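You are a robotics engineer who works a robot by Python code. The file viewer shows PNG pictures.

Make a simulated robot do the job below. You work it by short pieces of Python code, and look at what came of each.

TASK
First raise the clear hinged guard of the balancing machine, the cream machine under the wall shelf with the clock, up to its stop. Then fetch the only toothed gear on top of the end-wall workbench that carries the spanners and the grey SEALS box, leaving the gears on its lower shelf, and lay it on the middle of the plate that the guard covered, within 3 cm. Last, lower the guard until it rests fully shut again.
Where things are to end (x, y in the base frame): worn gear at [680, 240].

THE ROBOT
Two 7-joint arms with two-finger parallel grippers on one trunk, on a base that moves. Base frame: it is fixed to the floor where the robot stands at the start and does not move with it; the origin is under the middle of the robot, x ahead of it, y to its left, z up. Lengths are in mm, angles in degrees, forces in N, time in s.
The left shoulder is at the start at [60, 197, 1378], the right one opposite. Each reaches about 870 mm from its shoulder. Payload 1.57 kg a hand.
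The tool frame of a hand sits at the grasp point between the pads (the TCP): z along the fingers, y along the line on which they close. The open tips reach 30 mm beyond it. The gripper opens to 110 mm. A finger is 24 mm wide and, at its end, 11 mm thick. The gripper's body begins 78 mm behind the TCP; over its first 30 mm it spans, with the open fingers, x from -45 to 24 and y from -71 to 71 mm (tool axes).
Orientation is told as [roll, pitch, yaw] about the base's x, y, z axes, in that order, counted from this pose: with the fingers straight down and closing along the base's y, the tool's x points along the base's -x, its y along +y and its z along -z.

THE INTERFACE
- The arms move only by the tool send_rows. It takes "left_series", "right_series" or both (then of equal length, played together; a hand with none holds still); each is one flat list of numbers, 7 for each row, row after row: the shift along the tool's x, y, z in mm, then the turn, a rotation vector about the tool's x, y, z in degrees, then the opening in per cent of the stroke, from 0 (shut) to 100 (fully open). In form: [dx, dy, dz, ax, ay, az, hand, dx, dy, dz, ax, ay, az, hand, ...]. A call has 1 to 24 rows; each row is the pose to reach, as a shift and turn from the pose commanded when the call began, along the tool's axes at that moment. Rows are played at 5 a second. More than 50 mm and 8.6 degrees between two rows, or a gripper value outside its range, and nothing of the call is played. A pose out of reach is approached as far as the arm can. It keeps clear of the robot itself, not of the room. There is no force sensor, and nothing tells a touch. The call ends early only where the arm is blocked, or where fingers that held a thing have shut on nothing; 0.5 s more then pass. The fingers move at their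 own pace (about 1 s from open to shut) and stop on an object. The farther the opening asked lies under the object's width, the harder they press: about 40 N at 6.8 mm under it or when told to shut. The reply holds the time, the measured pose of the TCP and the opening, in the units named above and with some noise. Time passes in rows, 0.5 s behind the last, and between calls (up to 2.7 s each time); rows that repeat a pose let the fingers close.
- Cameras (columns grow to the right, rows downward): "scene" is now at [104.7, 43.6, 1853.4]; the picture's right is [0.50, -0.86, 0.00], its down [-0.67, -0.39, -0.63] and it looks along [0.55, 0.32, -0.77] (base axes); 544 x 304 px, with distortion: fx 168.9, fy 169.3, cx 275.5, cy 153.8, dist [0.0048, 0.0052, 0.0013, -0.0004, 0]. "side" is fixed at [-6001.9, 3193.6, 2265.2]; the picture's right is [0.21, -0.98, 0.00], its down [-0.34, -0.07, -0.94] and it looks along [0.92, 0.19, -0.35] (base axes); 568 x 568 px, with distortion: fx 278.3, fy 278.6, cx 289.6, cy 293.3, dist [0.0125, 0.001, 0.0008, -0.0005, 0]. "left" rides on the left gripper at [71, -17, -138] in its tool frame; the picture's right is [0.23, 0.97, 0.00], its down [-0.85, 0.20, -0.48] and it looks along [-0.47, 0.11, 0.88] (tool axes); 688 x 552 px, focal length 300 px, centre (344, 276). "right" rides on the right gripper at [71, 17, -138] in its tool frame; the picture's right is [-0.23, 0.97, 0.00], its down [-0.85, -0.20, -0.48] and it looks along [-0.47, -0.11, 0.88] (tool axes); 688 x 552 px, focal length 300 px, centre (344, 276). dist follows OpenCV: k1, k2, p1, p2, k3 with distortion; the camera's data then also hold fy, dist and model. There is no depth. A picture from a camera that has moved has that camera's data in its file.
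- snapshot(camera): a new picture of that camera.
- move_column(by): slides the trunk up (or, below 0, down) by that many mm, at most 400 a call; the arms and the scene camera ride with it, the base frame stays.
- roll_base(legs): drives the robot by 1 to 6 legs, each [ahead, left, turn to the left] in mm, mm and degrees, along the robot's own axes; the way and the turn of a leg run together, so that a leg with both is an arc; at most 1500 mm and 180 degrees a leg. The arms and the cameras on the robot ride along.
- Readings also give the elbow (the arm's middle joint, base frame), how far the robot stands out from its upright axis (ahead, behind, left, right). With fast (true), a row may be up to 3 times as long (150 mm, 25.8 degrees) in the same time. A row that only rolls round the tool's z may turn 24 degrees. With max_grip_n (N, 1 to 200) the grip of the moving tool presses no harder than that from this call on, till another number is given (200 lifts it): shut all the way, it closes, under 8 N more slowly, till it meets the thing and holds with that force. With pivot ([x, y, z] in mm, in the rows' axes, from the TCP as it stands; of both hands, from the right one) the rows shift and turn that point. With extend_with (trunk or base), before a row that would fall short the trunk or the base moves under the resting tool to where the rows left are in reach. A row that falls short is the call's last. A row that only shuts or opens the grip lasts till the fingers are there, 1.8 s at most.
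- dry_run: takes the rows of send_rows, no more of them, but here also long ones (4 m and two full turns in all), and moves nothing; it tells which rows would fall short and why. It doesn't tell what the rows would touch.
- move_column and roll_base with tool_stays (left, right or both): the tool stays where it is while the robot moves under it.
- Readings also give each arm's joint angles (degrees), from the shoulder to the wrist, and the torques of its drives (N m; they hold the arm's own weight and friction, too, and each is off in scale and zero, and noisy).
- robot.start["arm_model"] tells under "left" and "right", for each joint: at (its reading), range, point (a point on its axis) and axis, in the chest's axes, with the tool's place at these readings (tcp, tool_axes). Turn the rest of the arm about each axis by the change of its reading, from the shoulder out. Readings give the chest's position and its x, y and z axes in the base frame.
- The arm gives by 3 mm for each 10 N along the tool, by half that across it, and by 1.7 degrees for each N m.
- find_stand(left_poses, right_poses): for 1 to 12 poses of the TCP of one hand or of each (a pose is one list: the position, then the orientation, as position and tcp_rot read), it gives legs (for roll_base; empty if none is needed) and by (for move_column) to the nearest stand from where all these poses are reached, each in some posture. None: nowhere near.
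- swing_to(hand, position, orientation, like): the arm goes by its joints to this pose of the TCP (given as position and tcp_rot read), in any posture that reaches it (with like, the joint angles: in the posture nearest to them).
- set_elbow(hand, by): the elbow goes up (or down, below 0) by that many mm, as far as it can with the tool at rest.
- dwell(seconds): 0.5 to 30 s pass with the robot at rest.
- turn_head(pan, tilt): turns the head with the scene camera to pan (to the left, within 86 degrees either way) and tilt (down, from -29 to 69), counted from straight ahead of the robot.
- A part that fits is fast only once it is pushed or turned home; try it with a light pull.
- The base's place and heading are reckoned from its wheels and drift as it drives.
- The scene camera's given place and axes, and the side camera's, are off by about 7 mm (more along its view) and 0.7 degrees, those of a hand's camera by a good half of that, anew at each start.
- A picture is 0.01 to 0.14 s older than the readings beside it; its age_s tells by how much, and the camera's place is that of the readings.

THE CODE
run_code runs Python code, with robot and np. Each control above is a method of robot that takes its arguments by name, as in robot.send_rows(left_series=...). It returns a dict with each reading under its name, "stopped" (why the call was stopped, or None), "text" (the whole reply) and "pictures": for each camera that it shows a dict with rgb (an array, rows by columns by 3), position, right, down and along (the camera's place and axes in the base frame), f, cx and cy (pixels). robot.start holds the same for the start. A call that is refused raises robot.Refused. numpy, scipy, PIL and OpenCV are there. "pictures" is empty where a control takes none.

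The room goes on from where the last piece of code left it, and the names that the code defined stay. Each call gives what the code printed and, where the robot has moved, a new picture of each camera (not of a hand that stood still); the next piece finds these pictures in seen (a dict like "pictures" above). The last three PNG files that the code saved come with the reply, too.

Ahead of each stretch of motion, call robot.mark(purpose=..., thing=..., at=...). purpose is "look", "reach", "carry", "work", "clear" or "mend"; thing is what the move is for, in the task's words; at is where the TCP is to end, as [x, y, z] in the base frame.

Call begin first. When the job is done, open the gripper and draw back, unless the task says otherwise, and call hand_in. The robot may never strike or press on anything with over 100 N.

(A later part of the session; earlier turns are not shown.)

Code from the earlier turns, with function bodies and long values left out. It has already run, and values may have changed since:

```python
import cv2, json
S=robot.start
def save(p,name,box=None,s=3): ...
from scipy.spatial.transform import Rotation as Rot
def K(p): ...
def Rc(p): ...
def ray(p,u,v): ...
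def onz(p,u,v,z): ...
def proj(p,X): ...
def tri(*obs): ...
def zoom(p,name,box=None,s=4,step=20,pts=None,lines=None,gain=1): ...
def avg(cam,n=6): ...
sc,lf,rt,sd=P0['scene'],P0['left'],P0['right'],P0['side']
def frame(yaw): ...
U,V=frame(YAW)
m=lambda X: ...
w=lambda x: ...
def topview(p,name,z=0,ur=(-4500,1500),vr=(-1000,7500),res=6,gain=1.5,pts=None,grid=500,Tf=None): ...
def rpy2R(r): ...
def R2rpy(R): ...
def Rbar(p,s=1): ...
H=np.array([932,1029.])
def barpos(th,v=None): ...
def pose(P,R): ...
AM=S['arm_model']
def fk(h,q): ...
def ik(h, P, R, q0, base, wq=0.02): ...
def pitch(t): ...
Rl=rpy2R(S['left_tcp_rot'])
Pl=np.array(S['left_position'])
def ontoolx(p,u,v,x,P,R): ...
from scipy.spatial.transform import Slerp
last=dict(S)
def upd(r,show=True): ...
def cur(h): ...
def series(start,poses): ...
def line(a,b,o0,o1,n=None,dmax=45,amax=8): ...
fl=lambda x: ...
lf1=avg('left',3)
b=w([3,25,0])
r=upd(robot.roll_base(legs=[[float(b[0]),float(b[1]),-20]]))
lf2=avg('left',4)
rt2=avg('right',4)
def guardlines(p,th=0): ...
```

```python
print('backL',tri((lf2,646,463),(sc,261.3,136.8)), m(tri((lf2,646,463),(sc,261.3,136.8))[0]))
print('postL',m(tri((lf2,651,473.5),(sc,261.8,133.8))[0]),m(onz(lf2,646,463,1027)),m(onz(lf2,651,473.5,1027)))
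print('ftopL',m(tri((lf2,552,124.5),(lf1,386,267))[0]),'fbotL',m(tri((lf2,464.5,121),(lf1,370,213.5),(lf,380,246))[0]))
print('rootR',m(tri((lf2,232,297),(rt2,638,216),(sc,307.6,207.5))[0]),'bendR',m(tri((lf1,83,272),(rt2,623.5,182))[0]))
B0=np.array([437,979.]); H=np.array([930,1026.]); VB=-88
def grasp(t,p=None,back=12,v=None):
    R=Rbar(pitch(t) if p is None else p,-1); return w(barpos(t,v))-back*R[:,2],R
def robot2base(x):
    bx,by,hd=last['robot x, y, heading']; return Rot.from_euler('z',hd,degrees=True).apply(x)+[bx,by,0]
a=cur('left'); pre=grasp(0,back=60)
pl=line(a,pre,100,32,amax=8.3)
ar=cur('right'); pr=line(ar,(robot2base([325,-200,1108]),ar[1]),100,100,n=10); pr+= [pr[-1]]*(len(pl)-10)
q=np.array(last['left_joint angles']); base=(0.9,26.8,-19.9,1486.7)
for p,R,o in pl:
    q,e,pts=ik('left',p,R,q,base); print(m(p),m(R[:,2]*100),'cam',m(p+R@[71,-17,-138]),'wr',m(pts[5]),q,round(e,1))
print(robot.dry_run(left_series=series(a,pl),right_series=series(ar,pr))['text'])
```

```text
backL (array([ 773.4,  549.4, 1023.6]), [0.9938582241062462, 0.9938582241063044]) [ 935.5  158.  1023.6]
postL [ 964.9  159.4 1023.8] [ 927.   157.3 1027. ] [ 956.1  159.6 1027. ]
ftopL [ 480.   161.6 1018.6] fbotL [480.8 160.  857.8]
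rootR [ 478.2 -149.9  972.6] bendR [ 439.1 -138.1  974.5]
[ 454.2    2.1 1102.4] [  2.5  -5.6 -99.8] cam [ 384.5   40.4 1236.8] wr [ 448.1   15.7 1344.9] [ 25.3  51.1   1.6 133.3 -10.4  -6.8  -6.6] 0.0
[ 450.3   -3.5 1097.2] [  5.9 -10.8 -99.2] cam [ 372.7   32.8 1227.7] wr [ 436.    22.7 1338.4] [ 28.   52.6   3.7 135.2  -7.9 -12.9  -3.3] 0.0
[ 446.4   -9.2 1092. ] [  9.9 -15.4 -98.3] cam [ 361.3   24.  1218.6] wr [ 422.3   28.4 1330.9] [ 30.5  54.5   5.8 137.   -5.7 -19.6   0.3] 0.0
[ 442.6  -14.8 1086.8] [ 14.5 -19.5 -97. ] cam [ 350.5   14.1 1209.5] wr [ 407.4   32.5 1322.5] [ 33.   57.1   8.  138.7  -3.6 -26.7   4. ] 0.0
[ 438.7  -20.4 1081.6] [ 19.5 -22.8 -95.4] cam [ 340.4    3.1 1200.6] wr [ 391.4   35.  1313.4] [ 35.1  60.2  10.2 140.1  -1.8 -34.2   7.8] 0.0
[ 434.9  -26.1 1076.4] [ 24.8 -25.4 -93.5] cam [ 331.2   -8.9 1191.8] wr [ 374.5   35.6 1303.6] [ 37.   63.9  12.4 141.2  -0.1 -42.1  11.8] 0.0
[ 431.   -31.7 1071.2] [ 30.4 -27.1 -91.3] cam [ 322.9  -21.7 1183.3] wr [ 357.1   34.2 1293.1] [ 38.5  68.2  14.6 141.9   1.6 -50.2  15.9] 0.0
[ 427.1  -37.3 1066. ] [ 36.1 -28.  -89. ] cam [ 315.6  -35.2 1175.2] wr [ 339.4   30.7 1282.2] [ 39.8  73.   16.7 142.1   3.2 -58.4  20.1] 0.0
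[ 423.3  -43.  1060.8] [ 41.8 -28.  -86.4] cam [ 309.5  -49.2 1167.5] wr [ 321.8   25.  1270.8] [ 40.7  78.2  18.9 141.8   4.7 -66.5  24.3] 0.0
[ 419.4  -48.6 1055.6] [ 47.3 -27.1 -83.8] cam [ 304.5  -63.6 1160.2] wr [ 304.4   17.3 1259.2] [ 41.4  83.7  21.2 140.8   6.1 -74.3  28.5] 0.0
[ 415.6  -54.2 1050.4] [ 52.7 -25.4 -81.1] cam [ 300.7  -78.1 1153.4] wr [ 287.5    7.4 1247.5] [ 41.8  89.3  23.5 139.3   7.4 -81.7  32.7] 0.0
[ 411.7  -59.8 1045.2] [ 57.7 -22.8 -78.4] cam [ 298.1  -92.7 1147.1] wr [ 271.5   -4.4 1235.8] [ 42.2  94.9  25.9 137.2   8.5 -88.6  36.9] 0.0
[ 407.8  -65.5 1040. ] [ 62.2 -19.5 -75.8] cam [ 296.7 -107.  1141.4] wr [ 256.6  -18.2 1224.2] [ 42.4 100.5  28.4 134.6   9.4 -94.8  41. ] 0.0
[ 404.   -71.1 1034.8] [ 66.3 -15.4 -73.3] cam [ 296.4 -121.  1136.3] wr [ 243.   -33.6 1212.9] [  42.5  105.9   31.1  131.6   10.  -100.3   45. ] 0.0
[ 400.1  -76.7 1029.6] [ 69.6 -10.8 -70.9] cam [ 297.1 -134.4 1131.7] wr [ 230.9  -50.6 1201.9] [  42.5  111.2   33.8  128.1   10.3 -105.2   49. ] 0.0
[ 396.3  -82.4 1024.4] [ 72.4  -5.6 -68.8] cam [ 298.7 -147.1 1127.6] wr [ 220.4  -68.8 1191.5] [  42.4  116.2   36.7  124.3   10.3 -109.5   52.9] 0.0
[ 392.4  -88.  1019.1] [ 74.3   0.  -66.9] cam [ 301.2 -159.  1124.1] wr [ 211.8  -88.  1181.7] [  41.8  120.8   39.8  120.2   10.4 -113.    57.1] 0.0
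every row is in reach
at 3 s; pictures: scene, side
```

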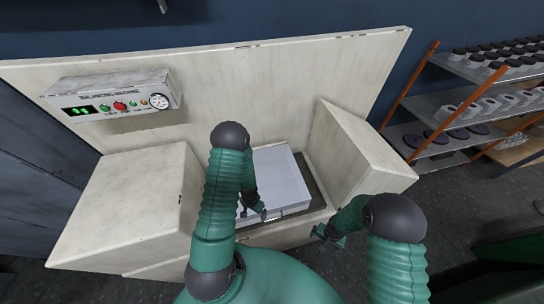

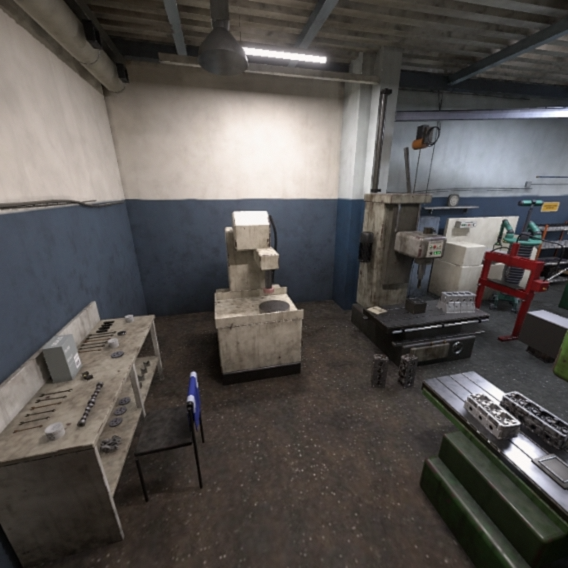

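```python
B0=np.array([438.5,976.]); H=np.array([935,1022.]); VB=-88
pre=grasp(0,back=60)
def spinpath(a,b,o0,o1,n):
    # tilt of the z axis and spin about it, both linear
    za,zb=a[1][:,2],b[1][:,2]; ax=np.cross(za,zb); an=np.arctan2(np.linalg.norm(ax),za@zb); ax=ax/max(np.linalg.norm(ax),1e-9)
    Rt=Rot.from_rotvec(ax*an).as_matrix(); sp=Rot.from_matrix((Rt@a[1]).T@b[1]).as_rotvec()[2]
    return [(a[0]+(b[0]-a[0])*s,Rot.from_rotvec(ax*an*s).as_matrix()@a[1]@Rot.from_rotvec([0,0,sp*s]).as_matrix(),o0+(o1-o0)*s) for s in np.arange(1,n+1)/n]
pl=spinpath(a,pre,100,32,17)
d=robot.dry_run(left_series=series(a,pl),right_series=series(ar,pr))['text'];print(d)
if d.startswith('every'):
    robot.mark(purpose='reach',thing='handle of the clear hinged guard',at=fl(grasp(0)[0]))
    r=upd(robot.send_rows(left_series=series(a,pl),right_series=series(ar,pr)))
    lf3=avg('left',4); zoom(lf3,'a.png',None,2,40,lines=guardlines(lf3)[1:])
```

```text
every row is in reach
stopped: None t 8.0 base [-4.3, 26.2, -20.1] out [439.0, 313.0, 301.0, 308.0] trunk [-983.0, 7.0]
  left m [ 393.   -89.6 1018.7] [-48.0, -0.3, 116.0] open 35.5 q [5.0, 96.7, 26.8, 120.1, 44.9, -92.7, 95.0] tq [-0.13, -12.78, 4.26, 2.49, 0.03, -1.41, 0.07]
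  right m [  87.6 -347.  1107.6] [-0.1, 0.1, -19.8] open 110.2 q [-0.4, 49.0, -1.2, 137.4, -7.8, -6.5, 7.3] tq [0.83, -10.3, -0.55, -0.7, -0.05, -0.01, 0.01]
at 8 s; pictures: scene, right, left, side, a.png
```

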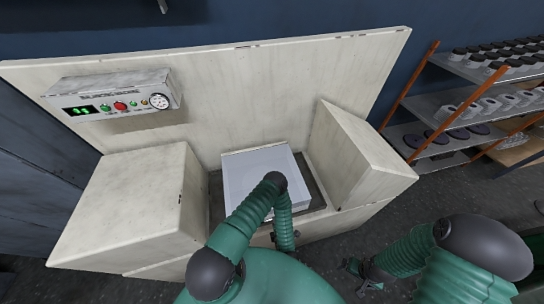

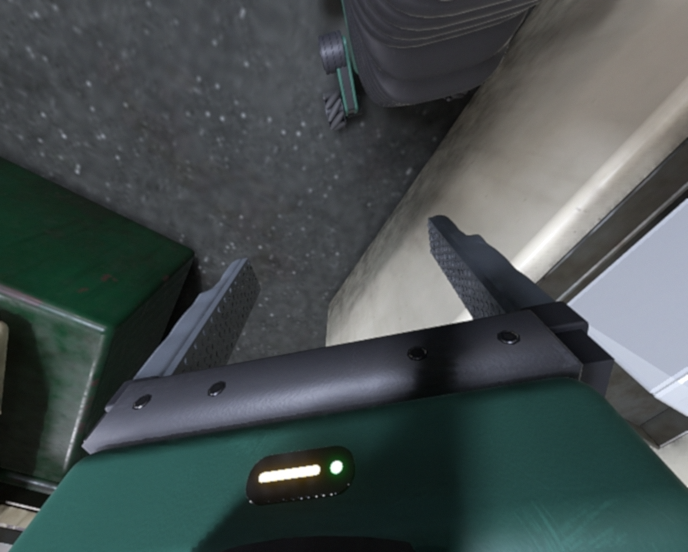

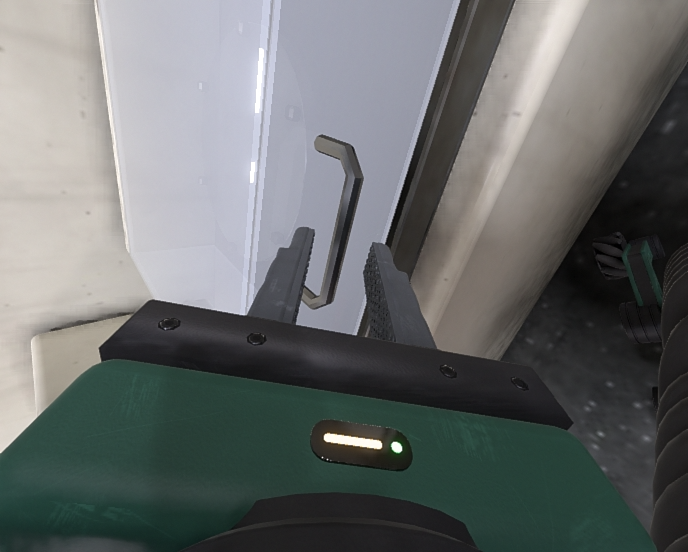

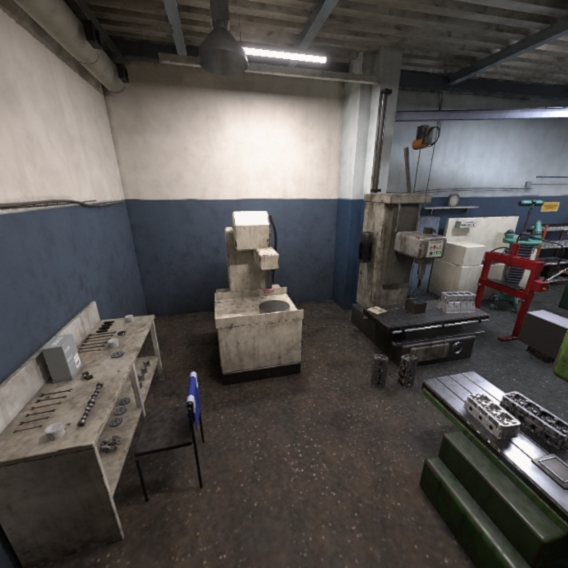

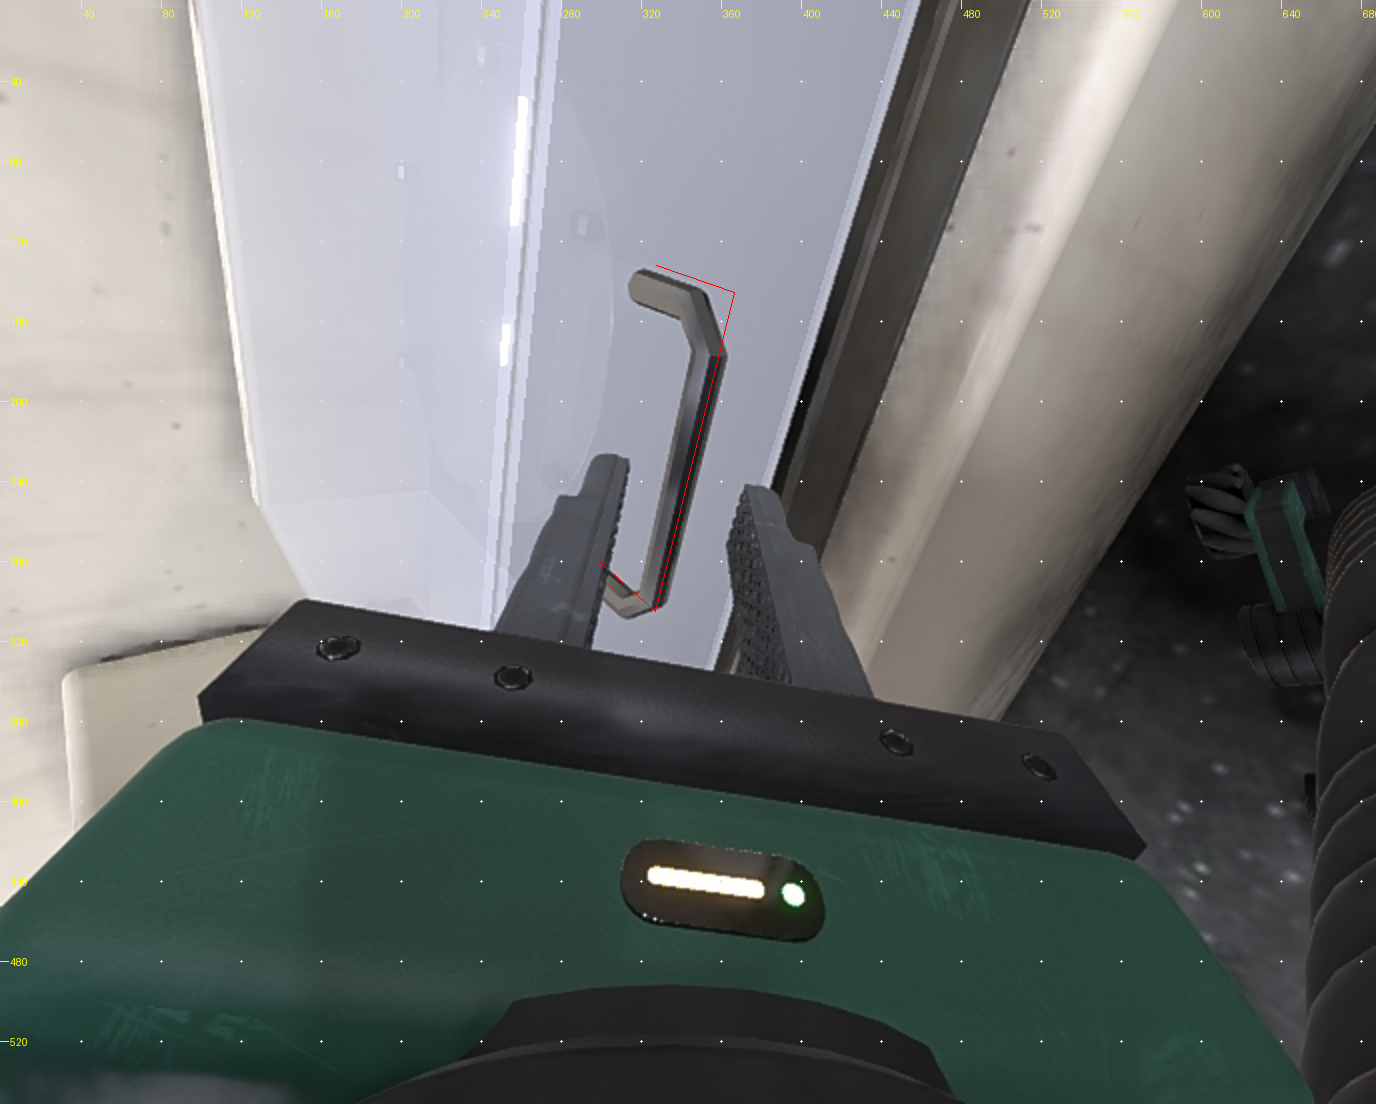

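```python
def fitline(v):
    A=[];B=[]
    for p,a,b in v:
        for q in(a,b):
            r=ray(p,*q);o=np.array(p['position']); n=np.array([-r[2],r@U]);n/=np.linalg.norm(n)
            A.append(n);B.append(n@[o@U,o[2]])
    x=np.linalg.lstsq(np.array(A),np.array(B),rcond=None)[0]; return x,np.array(A)@x-B
print('bar',fitline([(lf3,(354,177),(326.5,298)),(lf2,(288,214),(253,237.5)),(lf,(0,338),(80,319.5)),(lf1,(86,272),(165,253))]))
print('rootR',tri((lf3,322,142),(lf2,232,297))[1],m(tri((lf3,322,142),(lf2,232,297))[0]))
print('bendR',m(tri((lf3,354,177),(lf1,83,272))[0]),'bendL',m(tri((lf3,326.5,298),(lf2,288,214))[0]))
print('ftop',fitline([(lf3,(270,0),(246,310)),(lf2,(552,124.5),(236,313)),(lf1,(386,267),(215,303))]))
print('back',fitline([(lf3,(100,0),(129,252)),(lf2,(646,463),(607,474.5))]))
print('post',fitline([(lf3,(94,0),(126,250)),(lf2,(651,473.5),(613,484.5))]))
P,R=cur('left'); print(proj(lf3,[P+R@[x,y,30] for x in (8,12) for y in(-17.75,17.75)]))
sc3=avg('scene'); zoom(sc3,'a.png',(190,110,350,250),8,10,lines=guardlines(sc3))
```

```text
bar (array([438. , 981.2]), array([-0.9,  0.3,  0.5,  0.3,  0.3,  1.9, -1.9, -0.5]))
rootR [1.3260705325423991, 1.3260705325423463] [ 474.8 -141.2  983.9]
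bendR [ 437.4 -128.5  984.5] bendL [435.8 -38.5 984.6]
ftop (array([ 477. , 1027.3]), array([-0.9,  1. ,  1. , -0.4,  0.5, -1.2]))
back (array([ 920.6, 1029.9]), array([ 1.2, -1.2,  0.2, -0.2]))
post (array([ 944.6, 1031.8]), array([ 0.1, -0.1,  0.3, -0.3]))
[[318.8 232.3]
 [376.9 245.1]
 [320.1 226. ]
 [378.8 239. ]]
at 8 s; pictures: a.png
```

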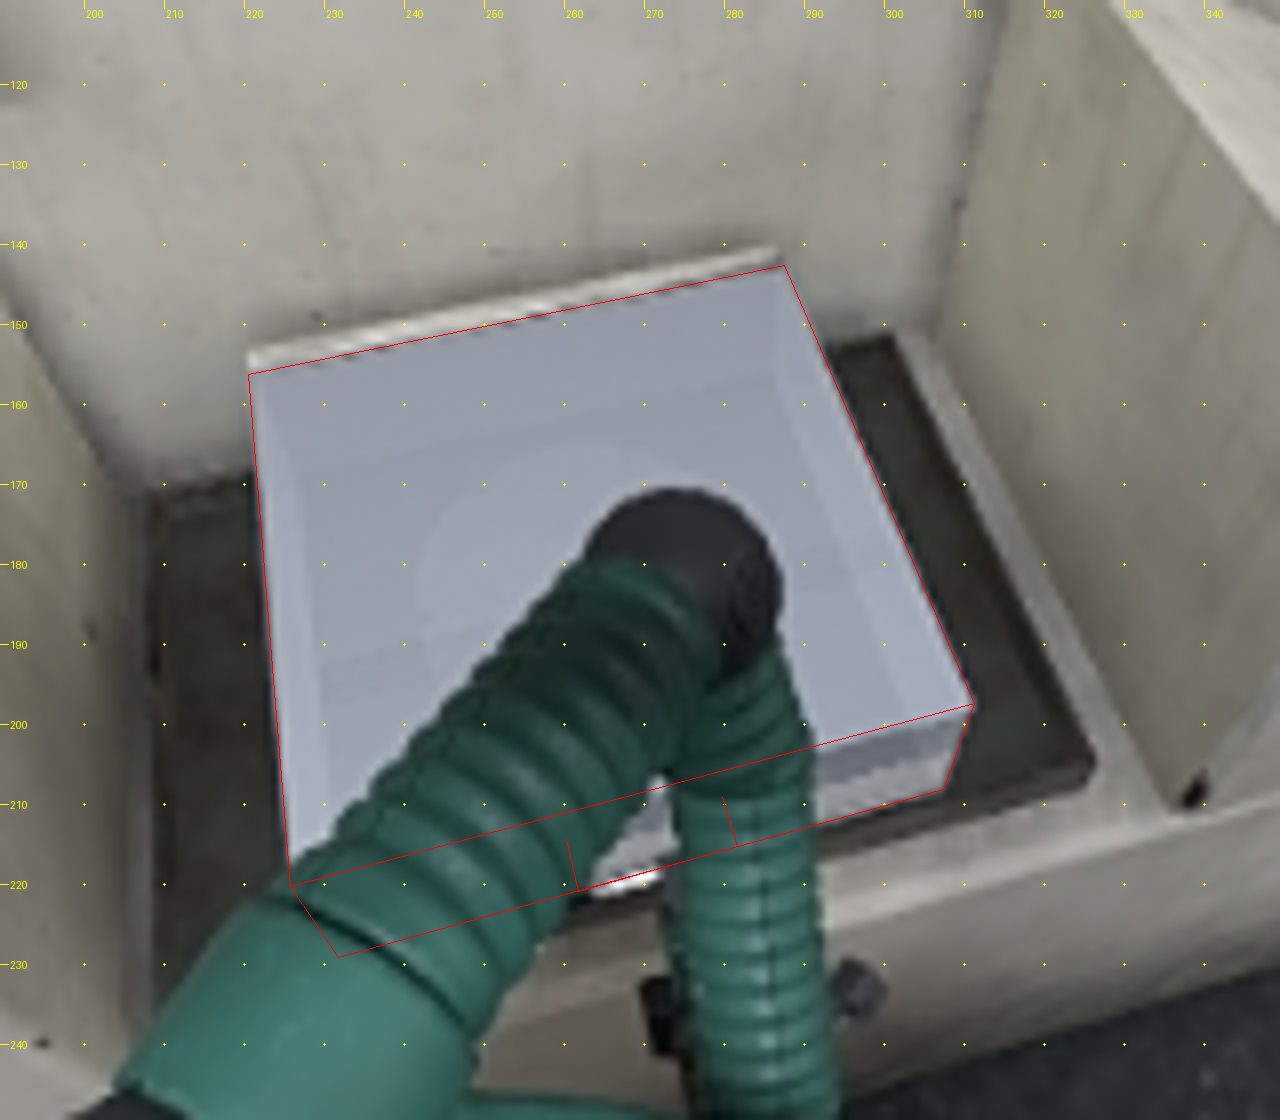

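```python
CL=np.array([[0.2262,0.9741,0],[-0.8546,0.1985,-0.4798],[-0.4674,0.1085,0.8774]]).T
def fixL(p):
    q=dict(p); Rt=Rc(p)@CL.T; q['position']=np.array(p['position'])+Rt@[0,3.2,0]; return q
a0,a1,a2,a3=[fixL(p) for p in(lf,lf1,lf2,lf3)]
print('bar',fitline([(a3,(354,177),(326.5,298)),(a2,(288,214),(253,237.5)),(a0,(0,338),(80,319.5)),(a1,(86,272),(165,253))]))
print('rootR',m(tri((a3,322,142),(a2,232,297))[0]))
print('bendR',m(tri((a3,354,177),(a1,83,272))[0]),'bendL',m(tri((a3,326.5,298),(a2,288,214))[0]))
print('ftop',fitline([(a3,(270,0),(246,310)),(a2,(552,124.5),(236,313)),(a1,(386,267),(215,303))]))
print('back',fitline([(a3,(100,0),(129,252)),(a2,(646,463),(607,474.5)),(sc,(261.5,137),(334.5,140.7)),(sc3,(220.5,156),(287,142.8))]))
print('post',fitline([(a3,(94,0),(126,250)),(a2,(651,473.5),(613,484.5)),(sc,(261.8,133.8),(333.6,137.5)),(sc3,(220.3,153.3),(286,140))]))
B0=np.array([437,979.5]); H=np.array([930,1025.]); VB=-85
a=cur('left'); g0=grasp(0,back=11)
pl=line(a,g0,32,28,n=3)+[(*g0,0)]+[(*grasp(t,back=11),0) for t in np.arange(5,101,5)]
print(robot.dry_run(left_series=series(a,pl))['text'])
```

```text
bar (array([441.9, 973.3]), array([-0.3,  0.9,  0.9,  0.7, -0.9,  0.7, -1.7, -0.2]))
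rootR [ 477.7 -141.4  978.7]
bendR [ 438.7 -128.4  980.5] bendL [437.5 -36.8 979.9]
ftop (array([ 481.5, 1021.2]), array([-0.9,  1.1,  1. , -0.4,  0.4, -1.3]))
back (array([ 936.1, 1024.6]), array([ 1.1, -1.5,  0.4,  0. ,  2.3, -0.6, -2.1,  0.3]))
post (array([ 964.1, 1025.8]), array([-0.3, -0.7,  1. ,  0.5,  0.7, -1.3,  0.5, -0.5]))
every row is in reach
at 8 s; pictures: scene, side
```

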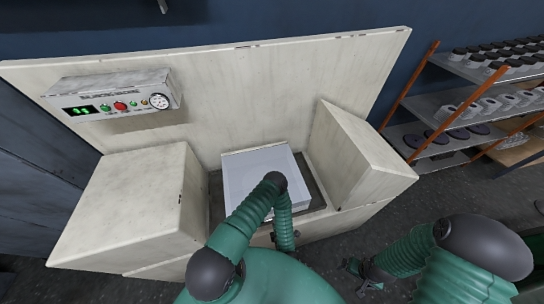

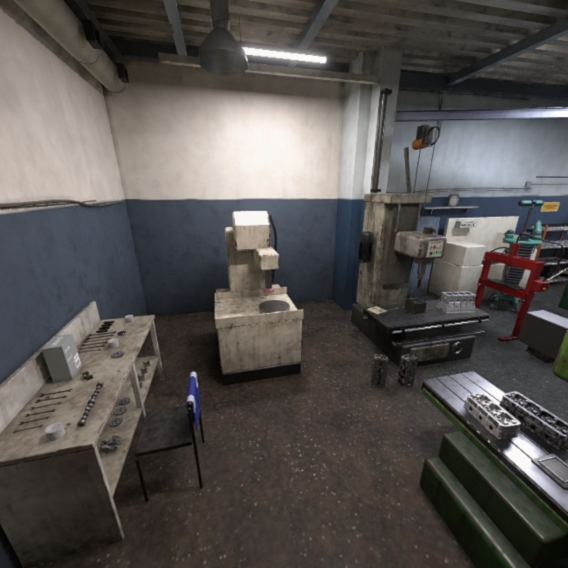

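```python
B0=np.array([439,977.]); H=np.array([936,1022.]); VB=-86; BK=9
a=cur('left'); g0=grasp(0,back=BK)
pl=line(a,g0,32,27,n=3)+[(*g0,0)]
r=upd(robot.send_rows(left_series=series(a,pl),max_grip_n=20))
cmdL=g0
lf4=fixL(avg('left',3)); zoom(lf4,'a.png',(200,40,480,380),3,20,lines=[proj(lf4,[w(barpos(0,-130)),w(barpos(0,-40))])])
print(m(g0[0]))
```

```text
stopped: None t 10.6 base [-4.3, 26.3, -20.1] out [435.0, 313.0, 301.0, 308.0] trunk [-983.0, 7.0]
  left m [431.5 -85.3 983. ] [-47.9, 0.0, 115.6] open 11.7 q [7.2, 98.8, 21.4, 113.0, 39.6, -86.0, 93.4] tq [-2.01, -14.51, 5.51, 0.96, -0.78, -1.79, -0.04]
  right m [  87.6 -345.5 1109.8] [-0.1, 0.1, -19.8] open 110.2 q [-0.4, 49.0, -1.2, 137.4, -7.8, -6.5, 7.3] tq [-0.08, -10.44, -0.64, -0.67, -0.04, -0.08, -0.01]
[432.3 -86.  983. ]
at 11 s; pictures: scene, left, side, a.png
```

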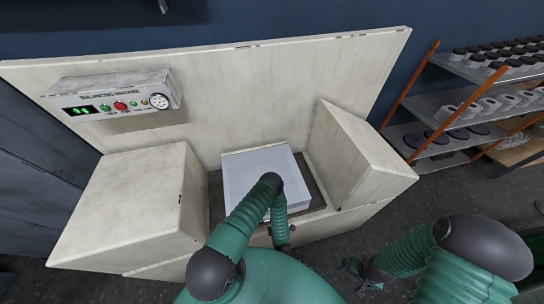

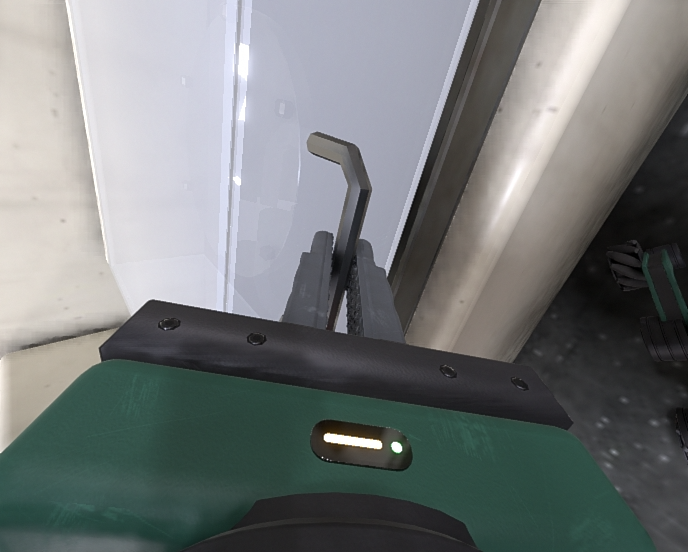

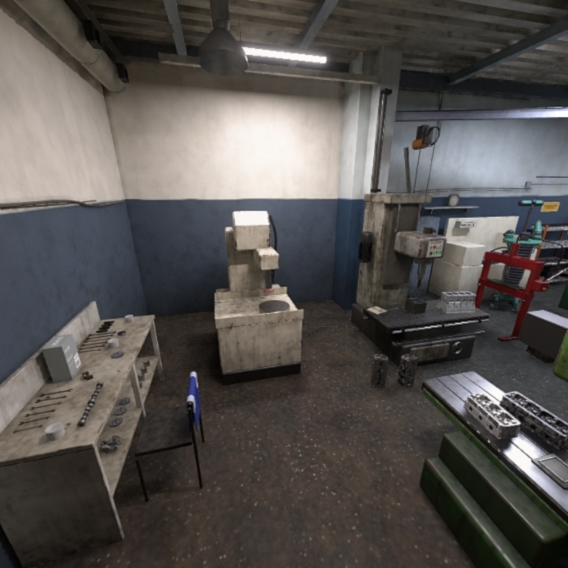

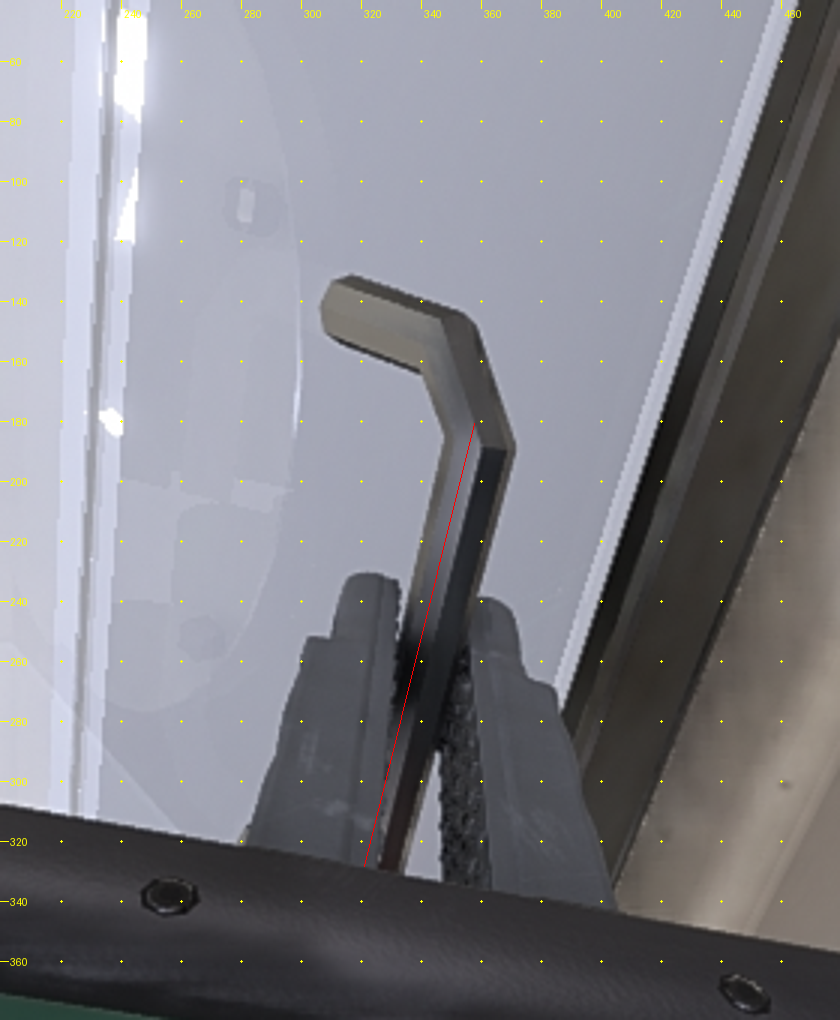

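```python
def arc(ts,o=0,**kw):
    global cmdL
    pl=[(*grasp(t,back=BK),o) for t in ts]
    r=upd(robot.send_rows(left_series=series(cmdL,pl),**kw))
    cmdL=pl[-1][:2]
    P,R=cur('left'); e=m(P-cmdL[0]); b=barpos(ts[-1]); rad=np.array([b[0]-H[0],0,b[2]-H[1]]);rad/=np.linalg.norm(rad); tan=np.array([rad[2],0,-rad[0]])
    print('err',e,'radial',round(e@rad,1),'tang',round(e@tan,1),'rot',np.degrees(Rot.from_matrix(cmdL[1].T@R).as_rotvec()))
    if r['stopped']: print(r['text'])
    return r
robot.mark(purpose='work',thing='clear hinged guard',at=fl(grasp(85)[0]))
r=arc([1.5,4.5,8.5,13,17.5,22,26.5,31,35.5,39.5,43,45])
```

```text
stopped: None t 13.5 base [-4.4, 26.2, -20.1] out [478.0, 314.0, 332.0, 308.0] trunk [-983.0, 7.0]
  left m [ 537.3  -85.  1348.4] [-31.4, 0.2, 115.7] open 11.7 q [48.8, 15.7, 48.6, 133.6, 105.5, -33.0, 16.3] tq [2.36, -11.55, -1.12, -10.76, -2.22, -1.32, -0.05]
  right m [  83.6 -346.5 1109.6] [0.1, 0.1, -19.7] open 110.2 q [-0.4, 49.0, -1.2, 137.1, -7.7, -6.2, 7.3] tq [-0.19, -10.83, -0.75, -0.9, 0.02, -0.06, 0.12]
err [-10.6   1.   -0.8] radial 7.6 tang -7.5 rot [-0.6  0.2 -0. ]
at 13 s; pictures: scene, right, left, side
```

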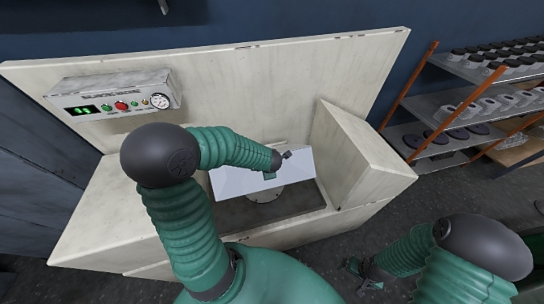

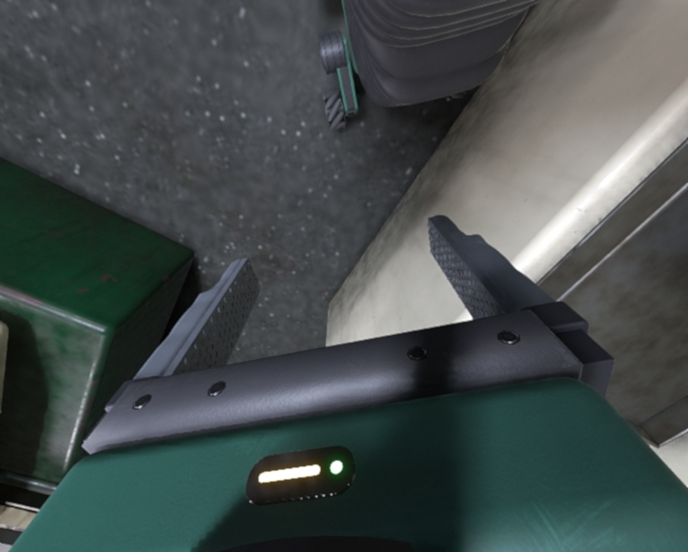

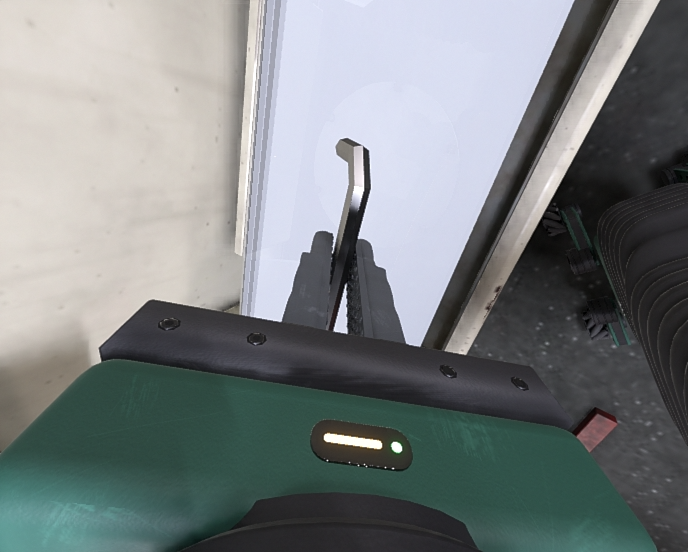

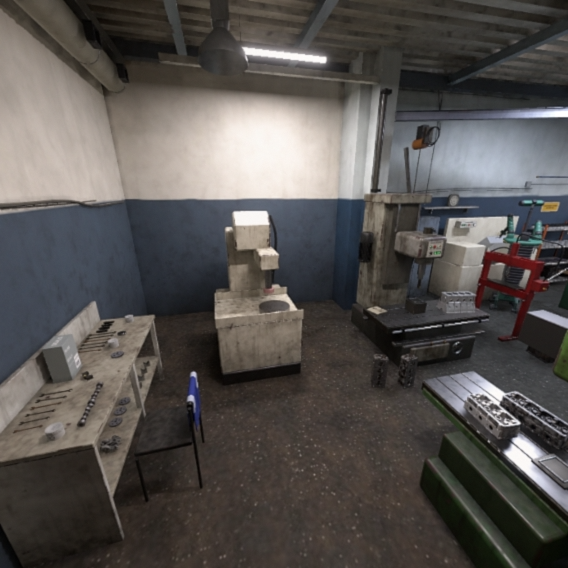

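```python
track=[(0,m(g0[0])+[-0.8,0.7,0]+BK*m(g0[1][:,2]))]
def logbar(t):
    P,R=cur('left'); b=m(P+BK*R[:,2]); track.append((t,b)); print('bar',b)
logbar(45)
lf5=fixL(avg('left',3)); sc5=avg('scene',4)
H=np.array([943,1029.5])
r=arc([47,51,55.5,60,64,67.5,70]); logbar(70)
```

```text
bar [ 542.   -85.1 1340.7]
stopped: None t 15.3 base [-4.4, 26.3, -20.1] out [601.0, 313.0, 458.0, 308.0] trunk [-983.0, 7.0]
  left m [ 708.5  -83.5 1490.8] [-49.6, 0.1, 116.0] open 11.6 q [53.4, 18.8, 46.2, 107.8, 103.1, -37.7, -1.5] tq [-0.66, -13.79, 2.81, -11.38, -2.18, 1.1, 0.16]
  right m [  87.  -345.4 1110.2] [0.0, 0.1, -19.7] open 110.2 q [-0.3, 49.1, -1.2, 137.2, -7.8, -6.3, 7.3] tq [-0.12, -9.67, -0.9, -1.06, 0.0, -0.08, 0.05]
err [-5.9  2.5 -0.1] radial 2.5 tang -5.4 rot [-0.4 -0.1 -0.2]
bar [ 715.3  -83.5 1485. ]
at 15 s; pictures: scene, left, side
```

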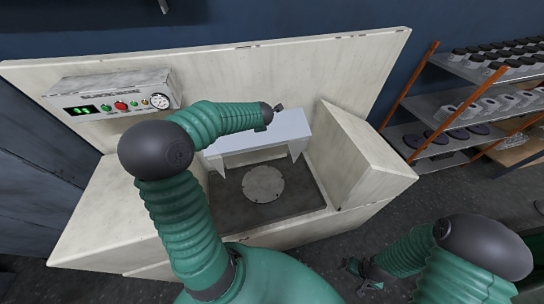

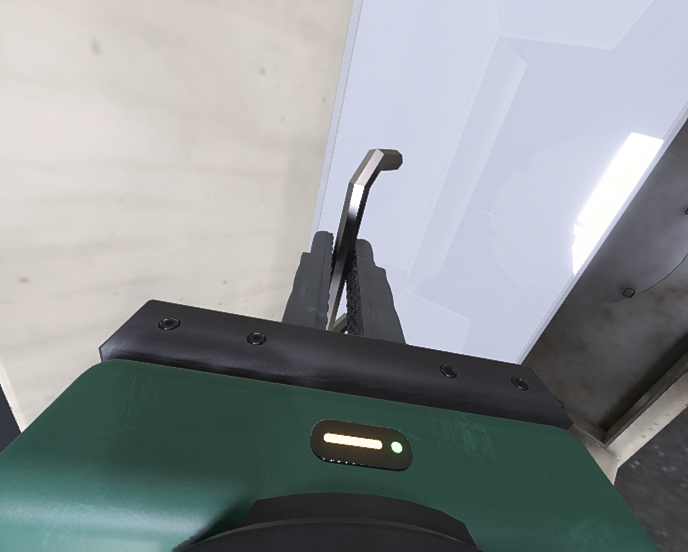

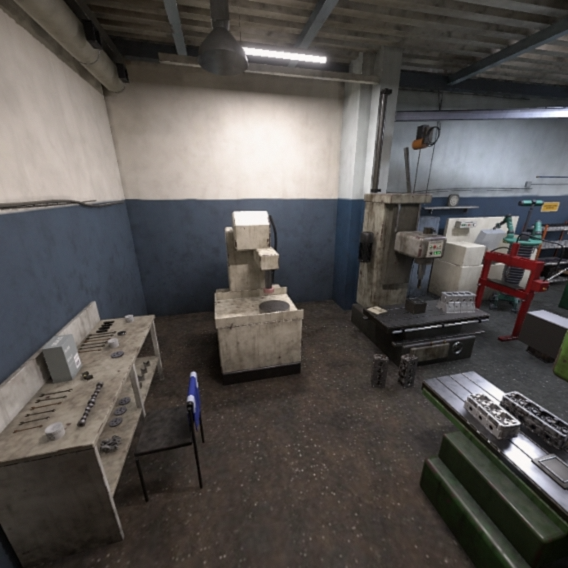

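```python
def circ(pts):
    pts=np.array(pts);A=np.c_[2*pts,np.ones(len(pts))];x=np.linalg.lstsq(A,(pts**2).sum(1),rcond=None)[0];return x[:2],np.sqrt(x[2]+x[0]**2+x[1]**2)
print(circ([b[[0,2]] for t,b in track]))
def jac(h,q):
    a=AM[h]; R=np.eye(3);t=np.zeros(3);pts=[];axs=[]
    for i in range(7):
        p=np.array(a['point'][i]);ax=np.array(a['axis'][i]);ax=ax/np.linalg.norm(ax)
        pts.append(R@p+t);axs.append(R@ax)
        Ri=Rot.from_rotvec(ax*np.radians(q[i]-a['at'][i])).as_matrix(); t=t+R@(p-Ri@p);R=R@Ri
    return np.array(pts)/1000,np.array(axs),(R@np.array(a['tcp'])+t)/1000
def greg(h,q):
    pts,axs,tcp=jac(h,q); G=np.zeros((7,3))
    for k,(c,n) in enumerate([(pts[3],3),(pts[5],5),(tcp,7)]):
        for i in range(n): G[i,k]=axs[i]@np.cross(c-pts[i],[0,0,9.81])
    return G
free=[([22.6,49.2,-0.1,132,-5.3,-1.3,-17.4],[-0.54,-13.19,0.28,-0.56,-0.07,0.06,0.03]),([22.4,49.4,-0.3,131.9,-13,-1.3,-9.7],[-0.42,-13.69,0.45,-0.34,-0.06,0.2,0.01]),([5.0,96.7,26.8,120.1,44.9,-92.7,95.0],[-0.13,-12.78,4.26,2.49,0.03,-1.41,0.07])]
A=np.vstack([greg('left',q) for q,t in free]);b=np.concatenate([t for q,t in free]);ms=np.linalg.lstsq(A,b,rcond=None)[0];print(ms*10,A@ms-b)
def force(h,q=None,tq=None):
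    q=last[h+'_joint angles'] if q is None else q; tq=last[h+'_joint torques'] if tq is None else tq
    pts,axs,tcp=jac(h,q);J=np.array([np.cross(axs[i],tcp-pts[i]) for i in range(7)])
    F=np.linalg.lstsq(J,np.array(tq)-greg(h,q)@ms,rcond=None)[0]
    return m(np.array(last['chest axes']).T@F)
print('F0',force('left',[7.2,98.8,21.4,113.0,39.6,-86.0,93.4],[-2.01,-14.51,5.51,0.96,-0.78,-1.79,-0.04]))
print('F45',force('left',[48.8,15.7,48.6,133.6,105.5,-33.0,16.3],[2.36,-11.55,-1.12,-10.76,-2.22,-1.32,-0.05]),'F70',force('left'))
sc6=avg('scene');lf6=fixL(avg('left',3)); zoom(sc6,'a.png',(180,80,350,230),8,10)
```

```text
(array([ 949.2, 1027.8]), np.float64(513.4865718413765))
[25.5 18.9  6.8] [ 0.5 -0.5 -0.3 -0.2  0.1 -0.1 -0.   0.4 -0.  -0.5 -0.4  0.1 -0.2 -0.
  0.2  0.4 -1.   0.3  0.1  0.2 -0.1]
F0 [-1.7 -6.2  2.1]
F45 [12.8  0.5  2.6] F70 [ 6.9 -3.6  3.7]
at 15 s; pictures: a.png
```

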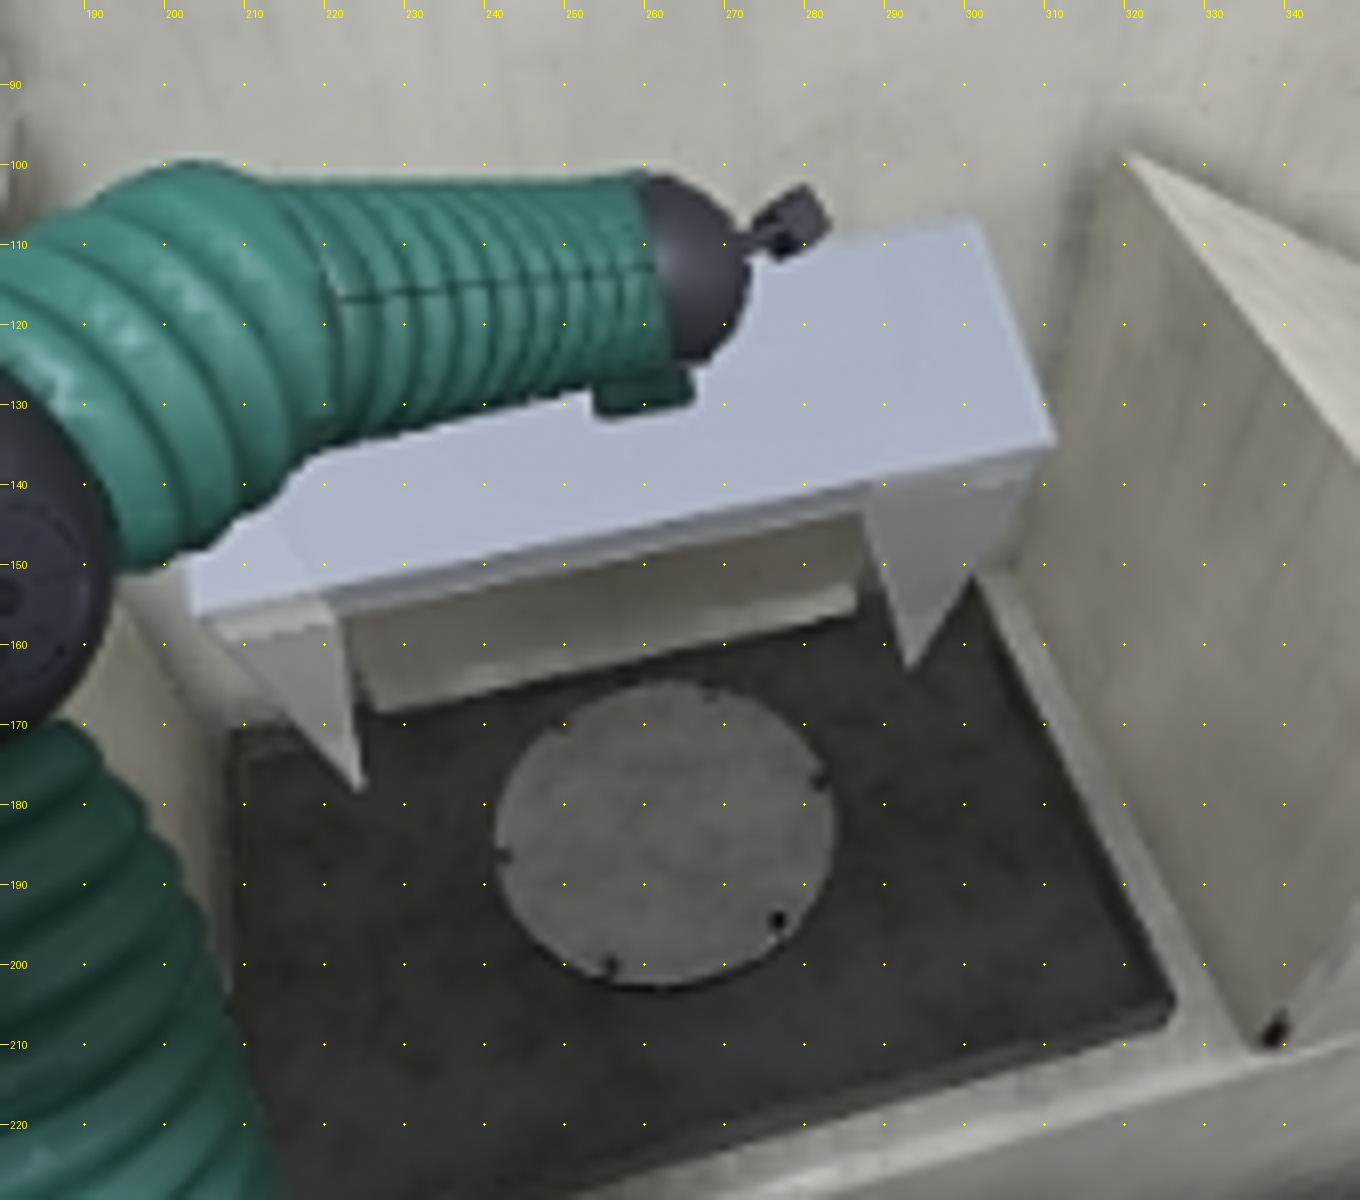

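```python
H=np.array([949.,1028.]); B0=np.array([438.5,977.])
def lag(t):
    P,R=cur('left'); e=m(P-cmdL[0]); b=barpos(t); rad=np.array([b[0]-H[0],0,b[2]-H[1]]);rad/=np.linalg.norm(rad); return e@np.array([rad[2],0,-rad[0]])
def ang():
    P,R=cur('left'); b=m(P+BK*R[:,2]); return np.degrees(np.arctan2(b[2]-H[1],H[0]-b[0])-np.arctan2(B0[1]-H[1],H[0]-B0[0]))
t=69.3
for tn in (73.5,77.5,82,86):
    r=arc([(t+tn)/2,tn]); t=tn
    F=force('left'); print('>>> cmd',t,'actual',round(ang(),1),'F',F)
    if r['stopped'] or lag(t)<-10 or F[0]>14: break
```

```text
stopped: None t 16.1 base [-4.3, 26.3, -20.1] out [627.0, 313.0, 485.0, 308.0] trunk [-983.0, 7.0]
  left m [ 747.   -84.1 1505.9] [-50.3, 0.1, 115.9] open 11.7 q [53.2, 23.1, 45.8, 99.7, 104.5, -39.1, -8.0] tq [0.81, -17.52, 2.69, -11.36, -2.3, 1.12, 0.15]
  right m [  87.5 -346.  1108.6] [0.0, 0.1, -19.8] open 110.2 q [-0.4, 49.0, -1.2, 137.3, -7.8, -6.4, 7.3] tq [0.35, -11.09, -0.58, -0.13, -0.07, -0.19, 0.07]
err [-1.2  1.9 -2.8] radial -2.1 tang -2.1 rot [-0.6 -0.  -0.1]
>>> cmd 73.5 actual 73.3 F [2.1 0.5 7.5]
stopped: None t 16.9 base [-4.3, 26.3, -20.1] out [650.0, 313.0, 508.0, 308.0] trunk [-983.0, 7.0]
  left m [ 778.4  -84.3 1519.6] [-51.1, 0.2, 115.9] open 11.7 q [52.2, 27.7, 45.4, 91.9, 105.1, -40.7, -13.2] tq [-0.06, -19.64, 4.55, -11.69, -2.39, 1.68, 0.19]
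  right m [  88.  -345.1 1108.9] [0.0, 0.1, -19.8] open 110.2 q [-0.4, 49.0, -1.2, 137.4, -7.8, -6.5, 7.3] tq [-0.23, -10.42, -0.7, -0.56, -0.02, -0.1, 0.11]
err [-3.2  1.7 -1.3] radial -0.2 tang -3.5 rot [-0.9  0.  -0.2]
>>> cmd 77.5 actual 77.1 F [ 1.7 -1.1  8.5]
stopped: None t 17.8 base [-4.3, 26.3, -20.1] out [677.0, 313.0, 536.0, 308.0] trunk [-983.0, 7.0]
  left m [ 817.7  -82.9 1528.4] [-52.2, 0.0, 116.1] open 11.7 q [50.1, 33.7, 44.7, 81.8, 105.1, -43.0, -18.9] tq [-0.91, -21.74, 6.2, -12.29, -2.54, 2.85, 0.2]
  right m [  87.8 -345.9 1108.8] [0.0, 0.1, -19.8] open 110.2 q [-0.4, 49.0, -1.2, 137.4, -7.8, -6.5, 7.3] tq [-0.01, -10.09, -0.84, -0.11, 0.01, -0.05, 0.1]
err [-2.5  3.1 -3.4] radial -2.7 tang -3.2 rot [-1.  -0.2 -0.2]
>>> cmd 82 actual 81.6 F [ 5.6 -4.   8.7]
stopped: None t 18.6 base [-4.3, 26.3, -20.1] out [702.0, 313.0, 562.0, 308.0] trunk [-983.0, 7.0]
  left m [ 854.2  -83.1 1534.7] [-53.4, 0.2, 115.9] open 11.7 q [48.2, 39.5, 44.4, 72.0, 105.0, -44.0, -24.5] tq [-1.4, -23.05, 6.78, -11.06, -2.27, 2.96, 0.22]
  right m [  88.  -346.  1108.7] [0.0, 0.1, -19.8] open 110.2 q [-0.4, 49.0, -1.2, 137.4, -7.8, -6.5, 7.3] tq [-0.22, -10.57, -0.5, -0.38, -0.01, -0.1, 0.09]
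err [-1.1  2.9 -4.3] radial -4.0 tang -1.8 rot [-0.9  0.  -0.2]
>>> cmd 86 actual 85.8 F [ 4.3 -4.2  7.6]
at 19 s; pictures: scene, left, side
```

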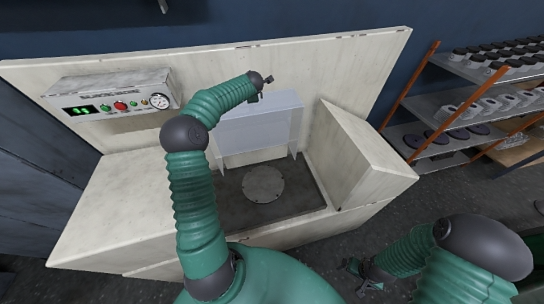

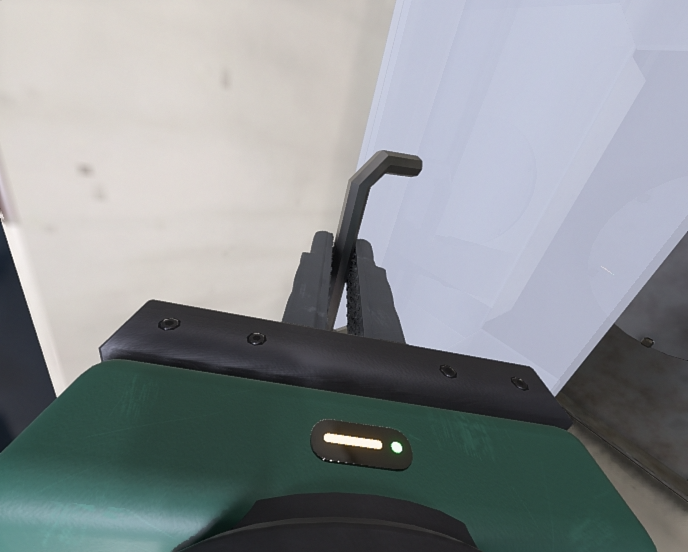

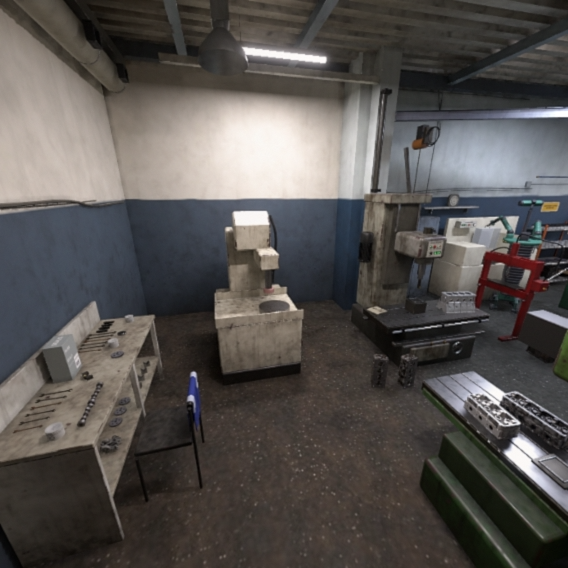

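```python
print('panel top edge',fitline([(sc,(115,14),(540,17.5)),(sc6,(5,65),(409,29))]))
print('tray back',m(tri((sc,346.5,155),(sc3,301,151.5))[0]))
print('wedge apex',m(tri((sc,390.5,95),(sc6,320,98.3))[0]))
H=np.array([946.,1028.])
print(robot.dry_run(left_series=series(cmdL,[(*grasp(x,back=BK),0) for x in (90,94,98,100,102,104,106,108,110)]))['text'])
lf7=fixL(avg('left',4)); 
def enh(p):
    q=dict(p);a=np.asarray(p['rgb']).astype(np.float32); q['rgb']=np.clip(128+4*(a-cv2.GaussianBlur(a,(0,0),15)),0,255);return q
zoom(enh(lf6),'a.png',(0,0,400,450),2,40);zoom(enh(lf7),'b.png',(0,0,400,450),2,40);zoom(enh(lf5),'c.png',(0,0,400,450),2,40)
```

```text
panel top edge (array([1119.4, 1637.3]), array([ 2.3, -2.2,  0.4, -0.5]))
tray back [ 920.9 -459.3  901.4]
wedge apex [ 920.4 -521.6 1384.3]
left hand would fall short: row 3, 4, 5, 6, 7, 8, 9 (row 3: the arm is stretched; short by 3.0 mm and 0.0 degrees; no clear posture reaches the last pose from here; it does with the base 200.0 mm ahead and 0.0 to the left; with extend_with the robot looks for a place from which the rows are in reach)
at 19 s; pictures: scene, side, a.png, b.png, c.png
```

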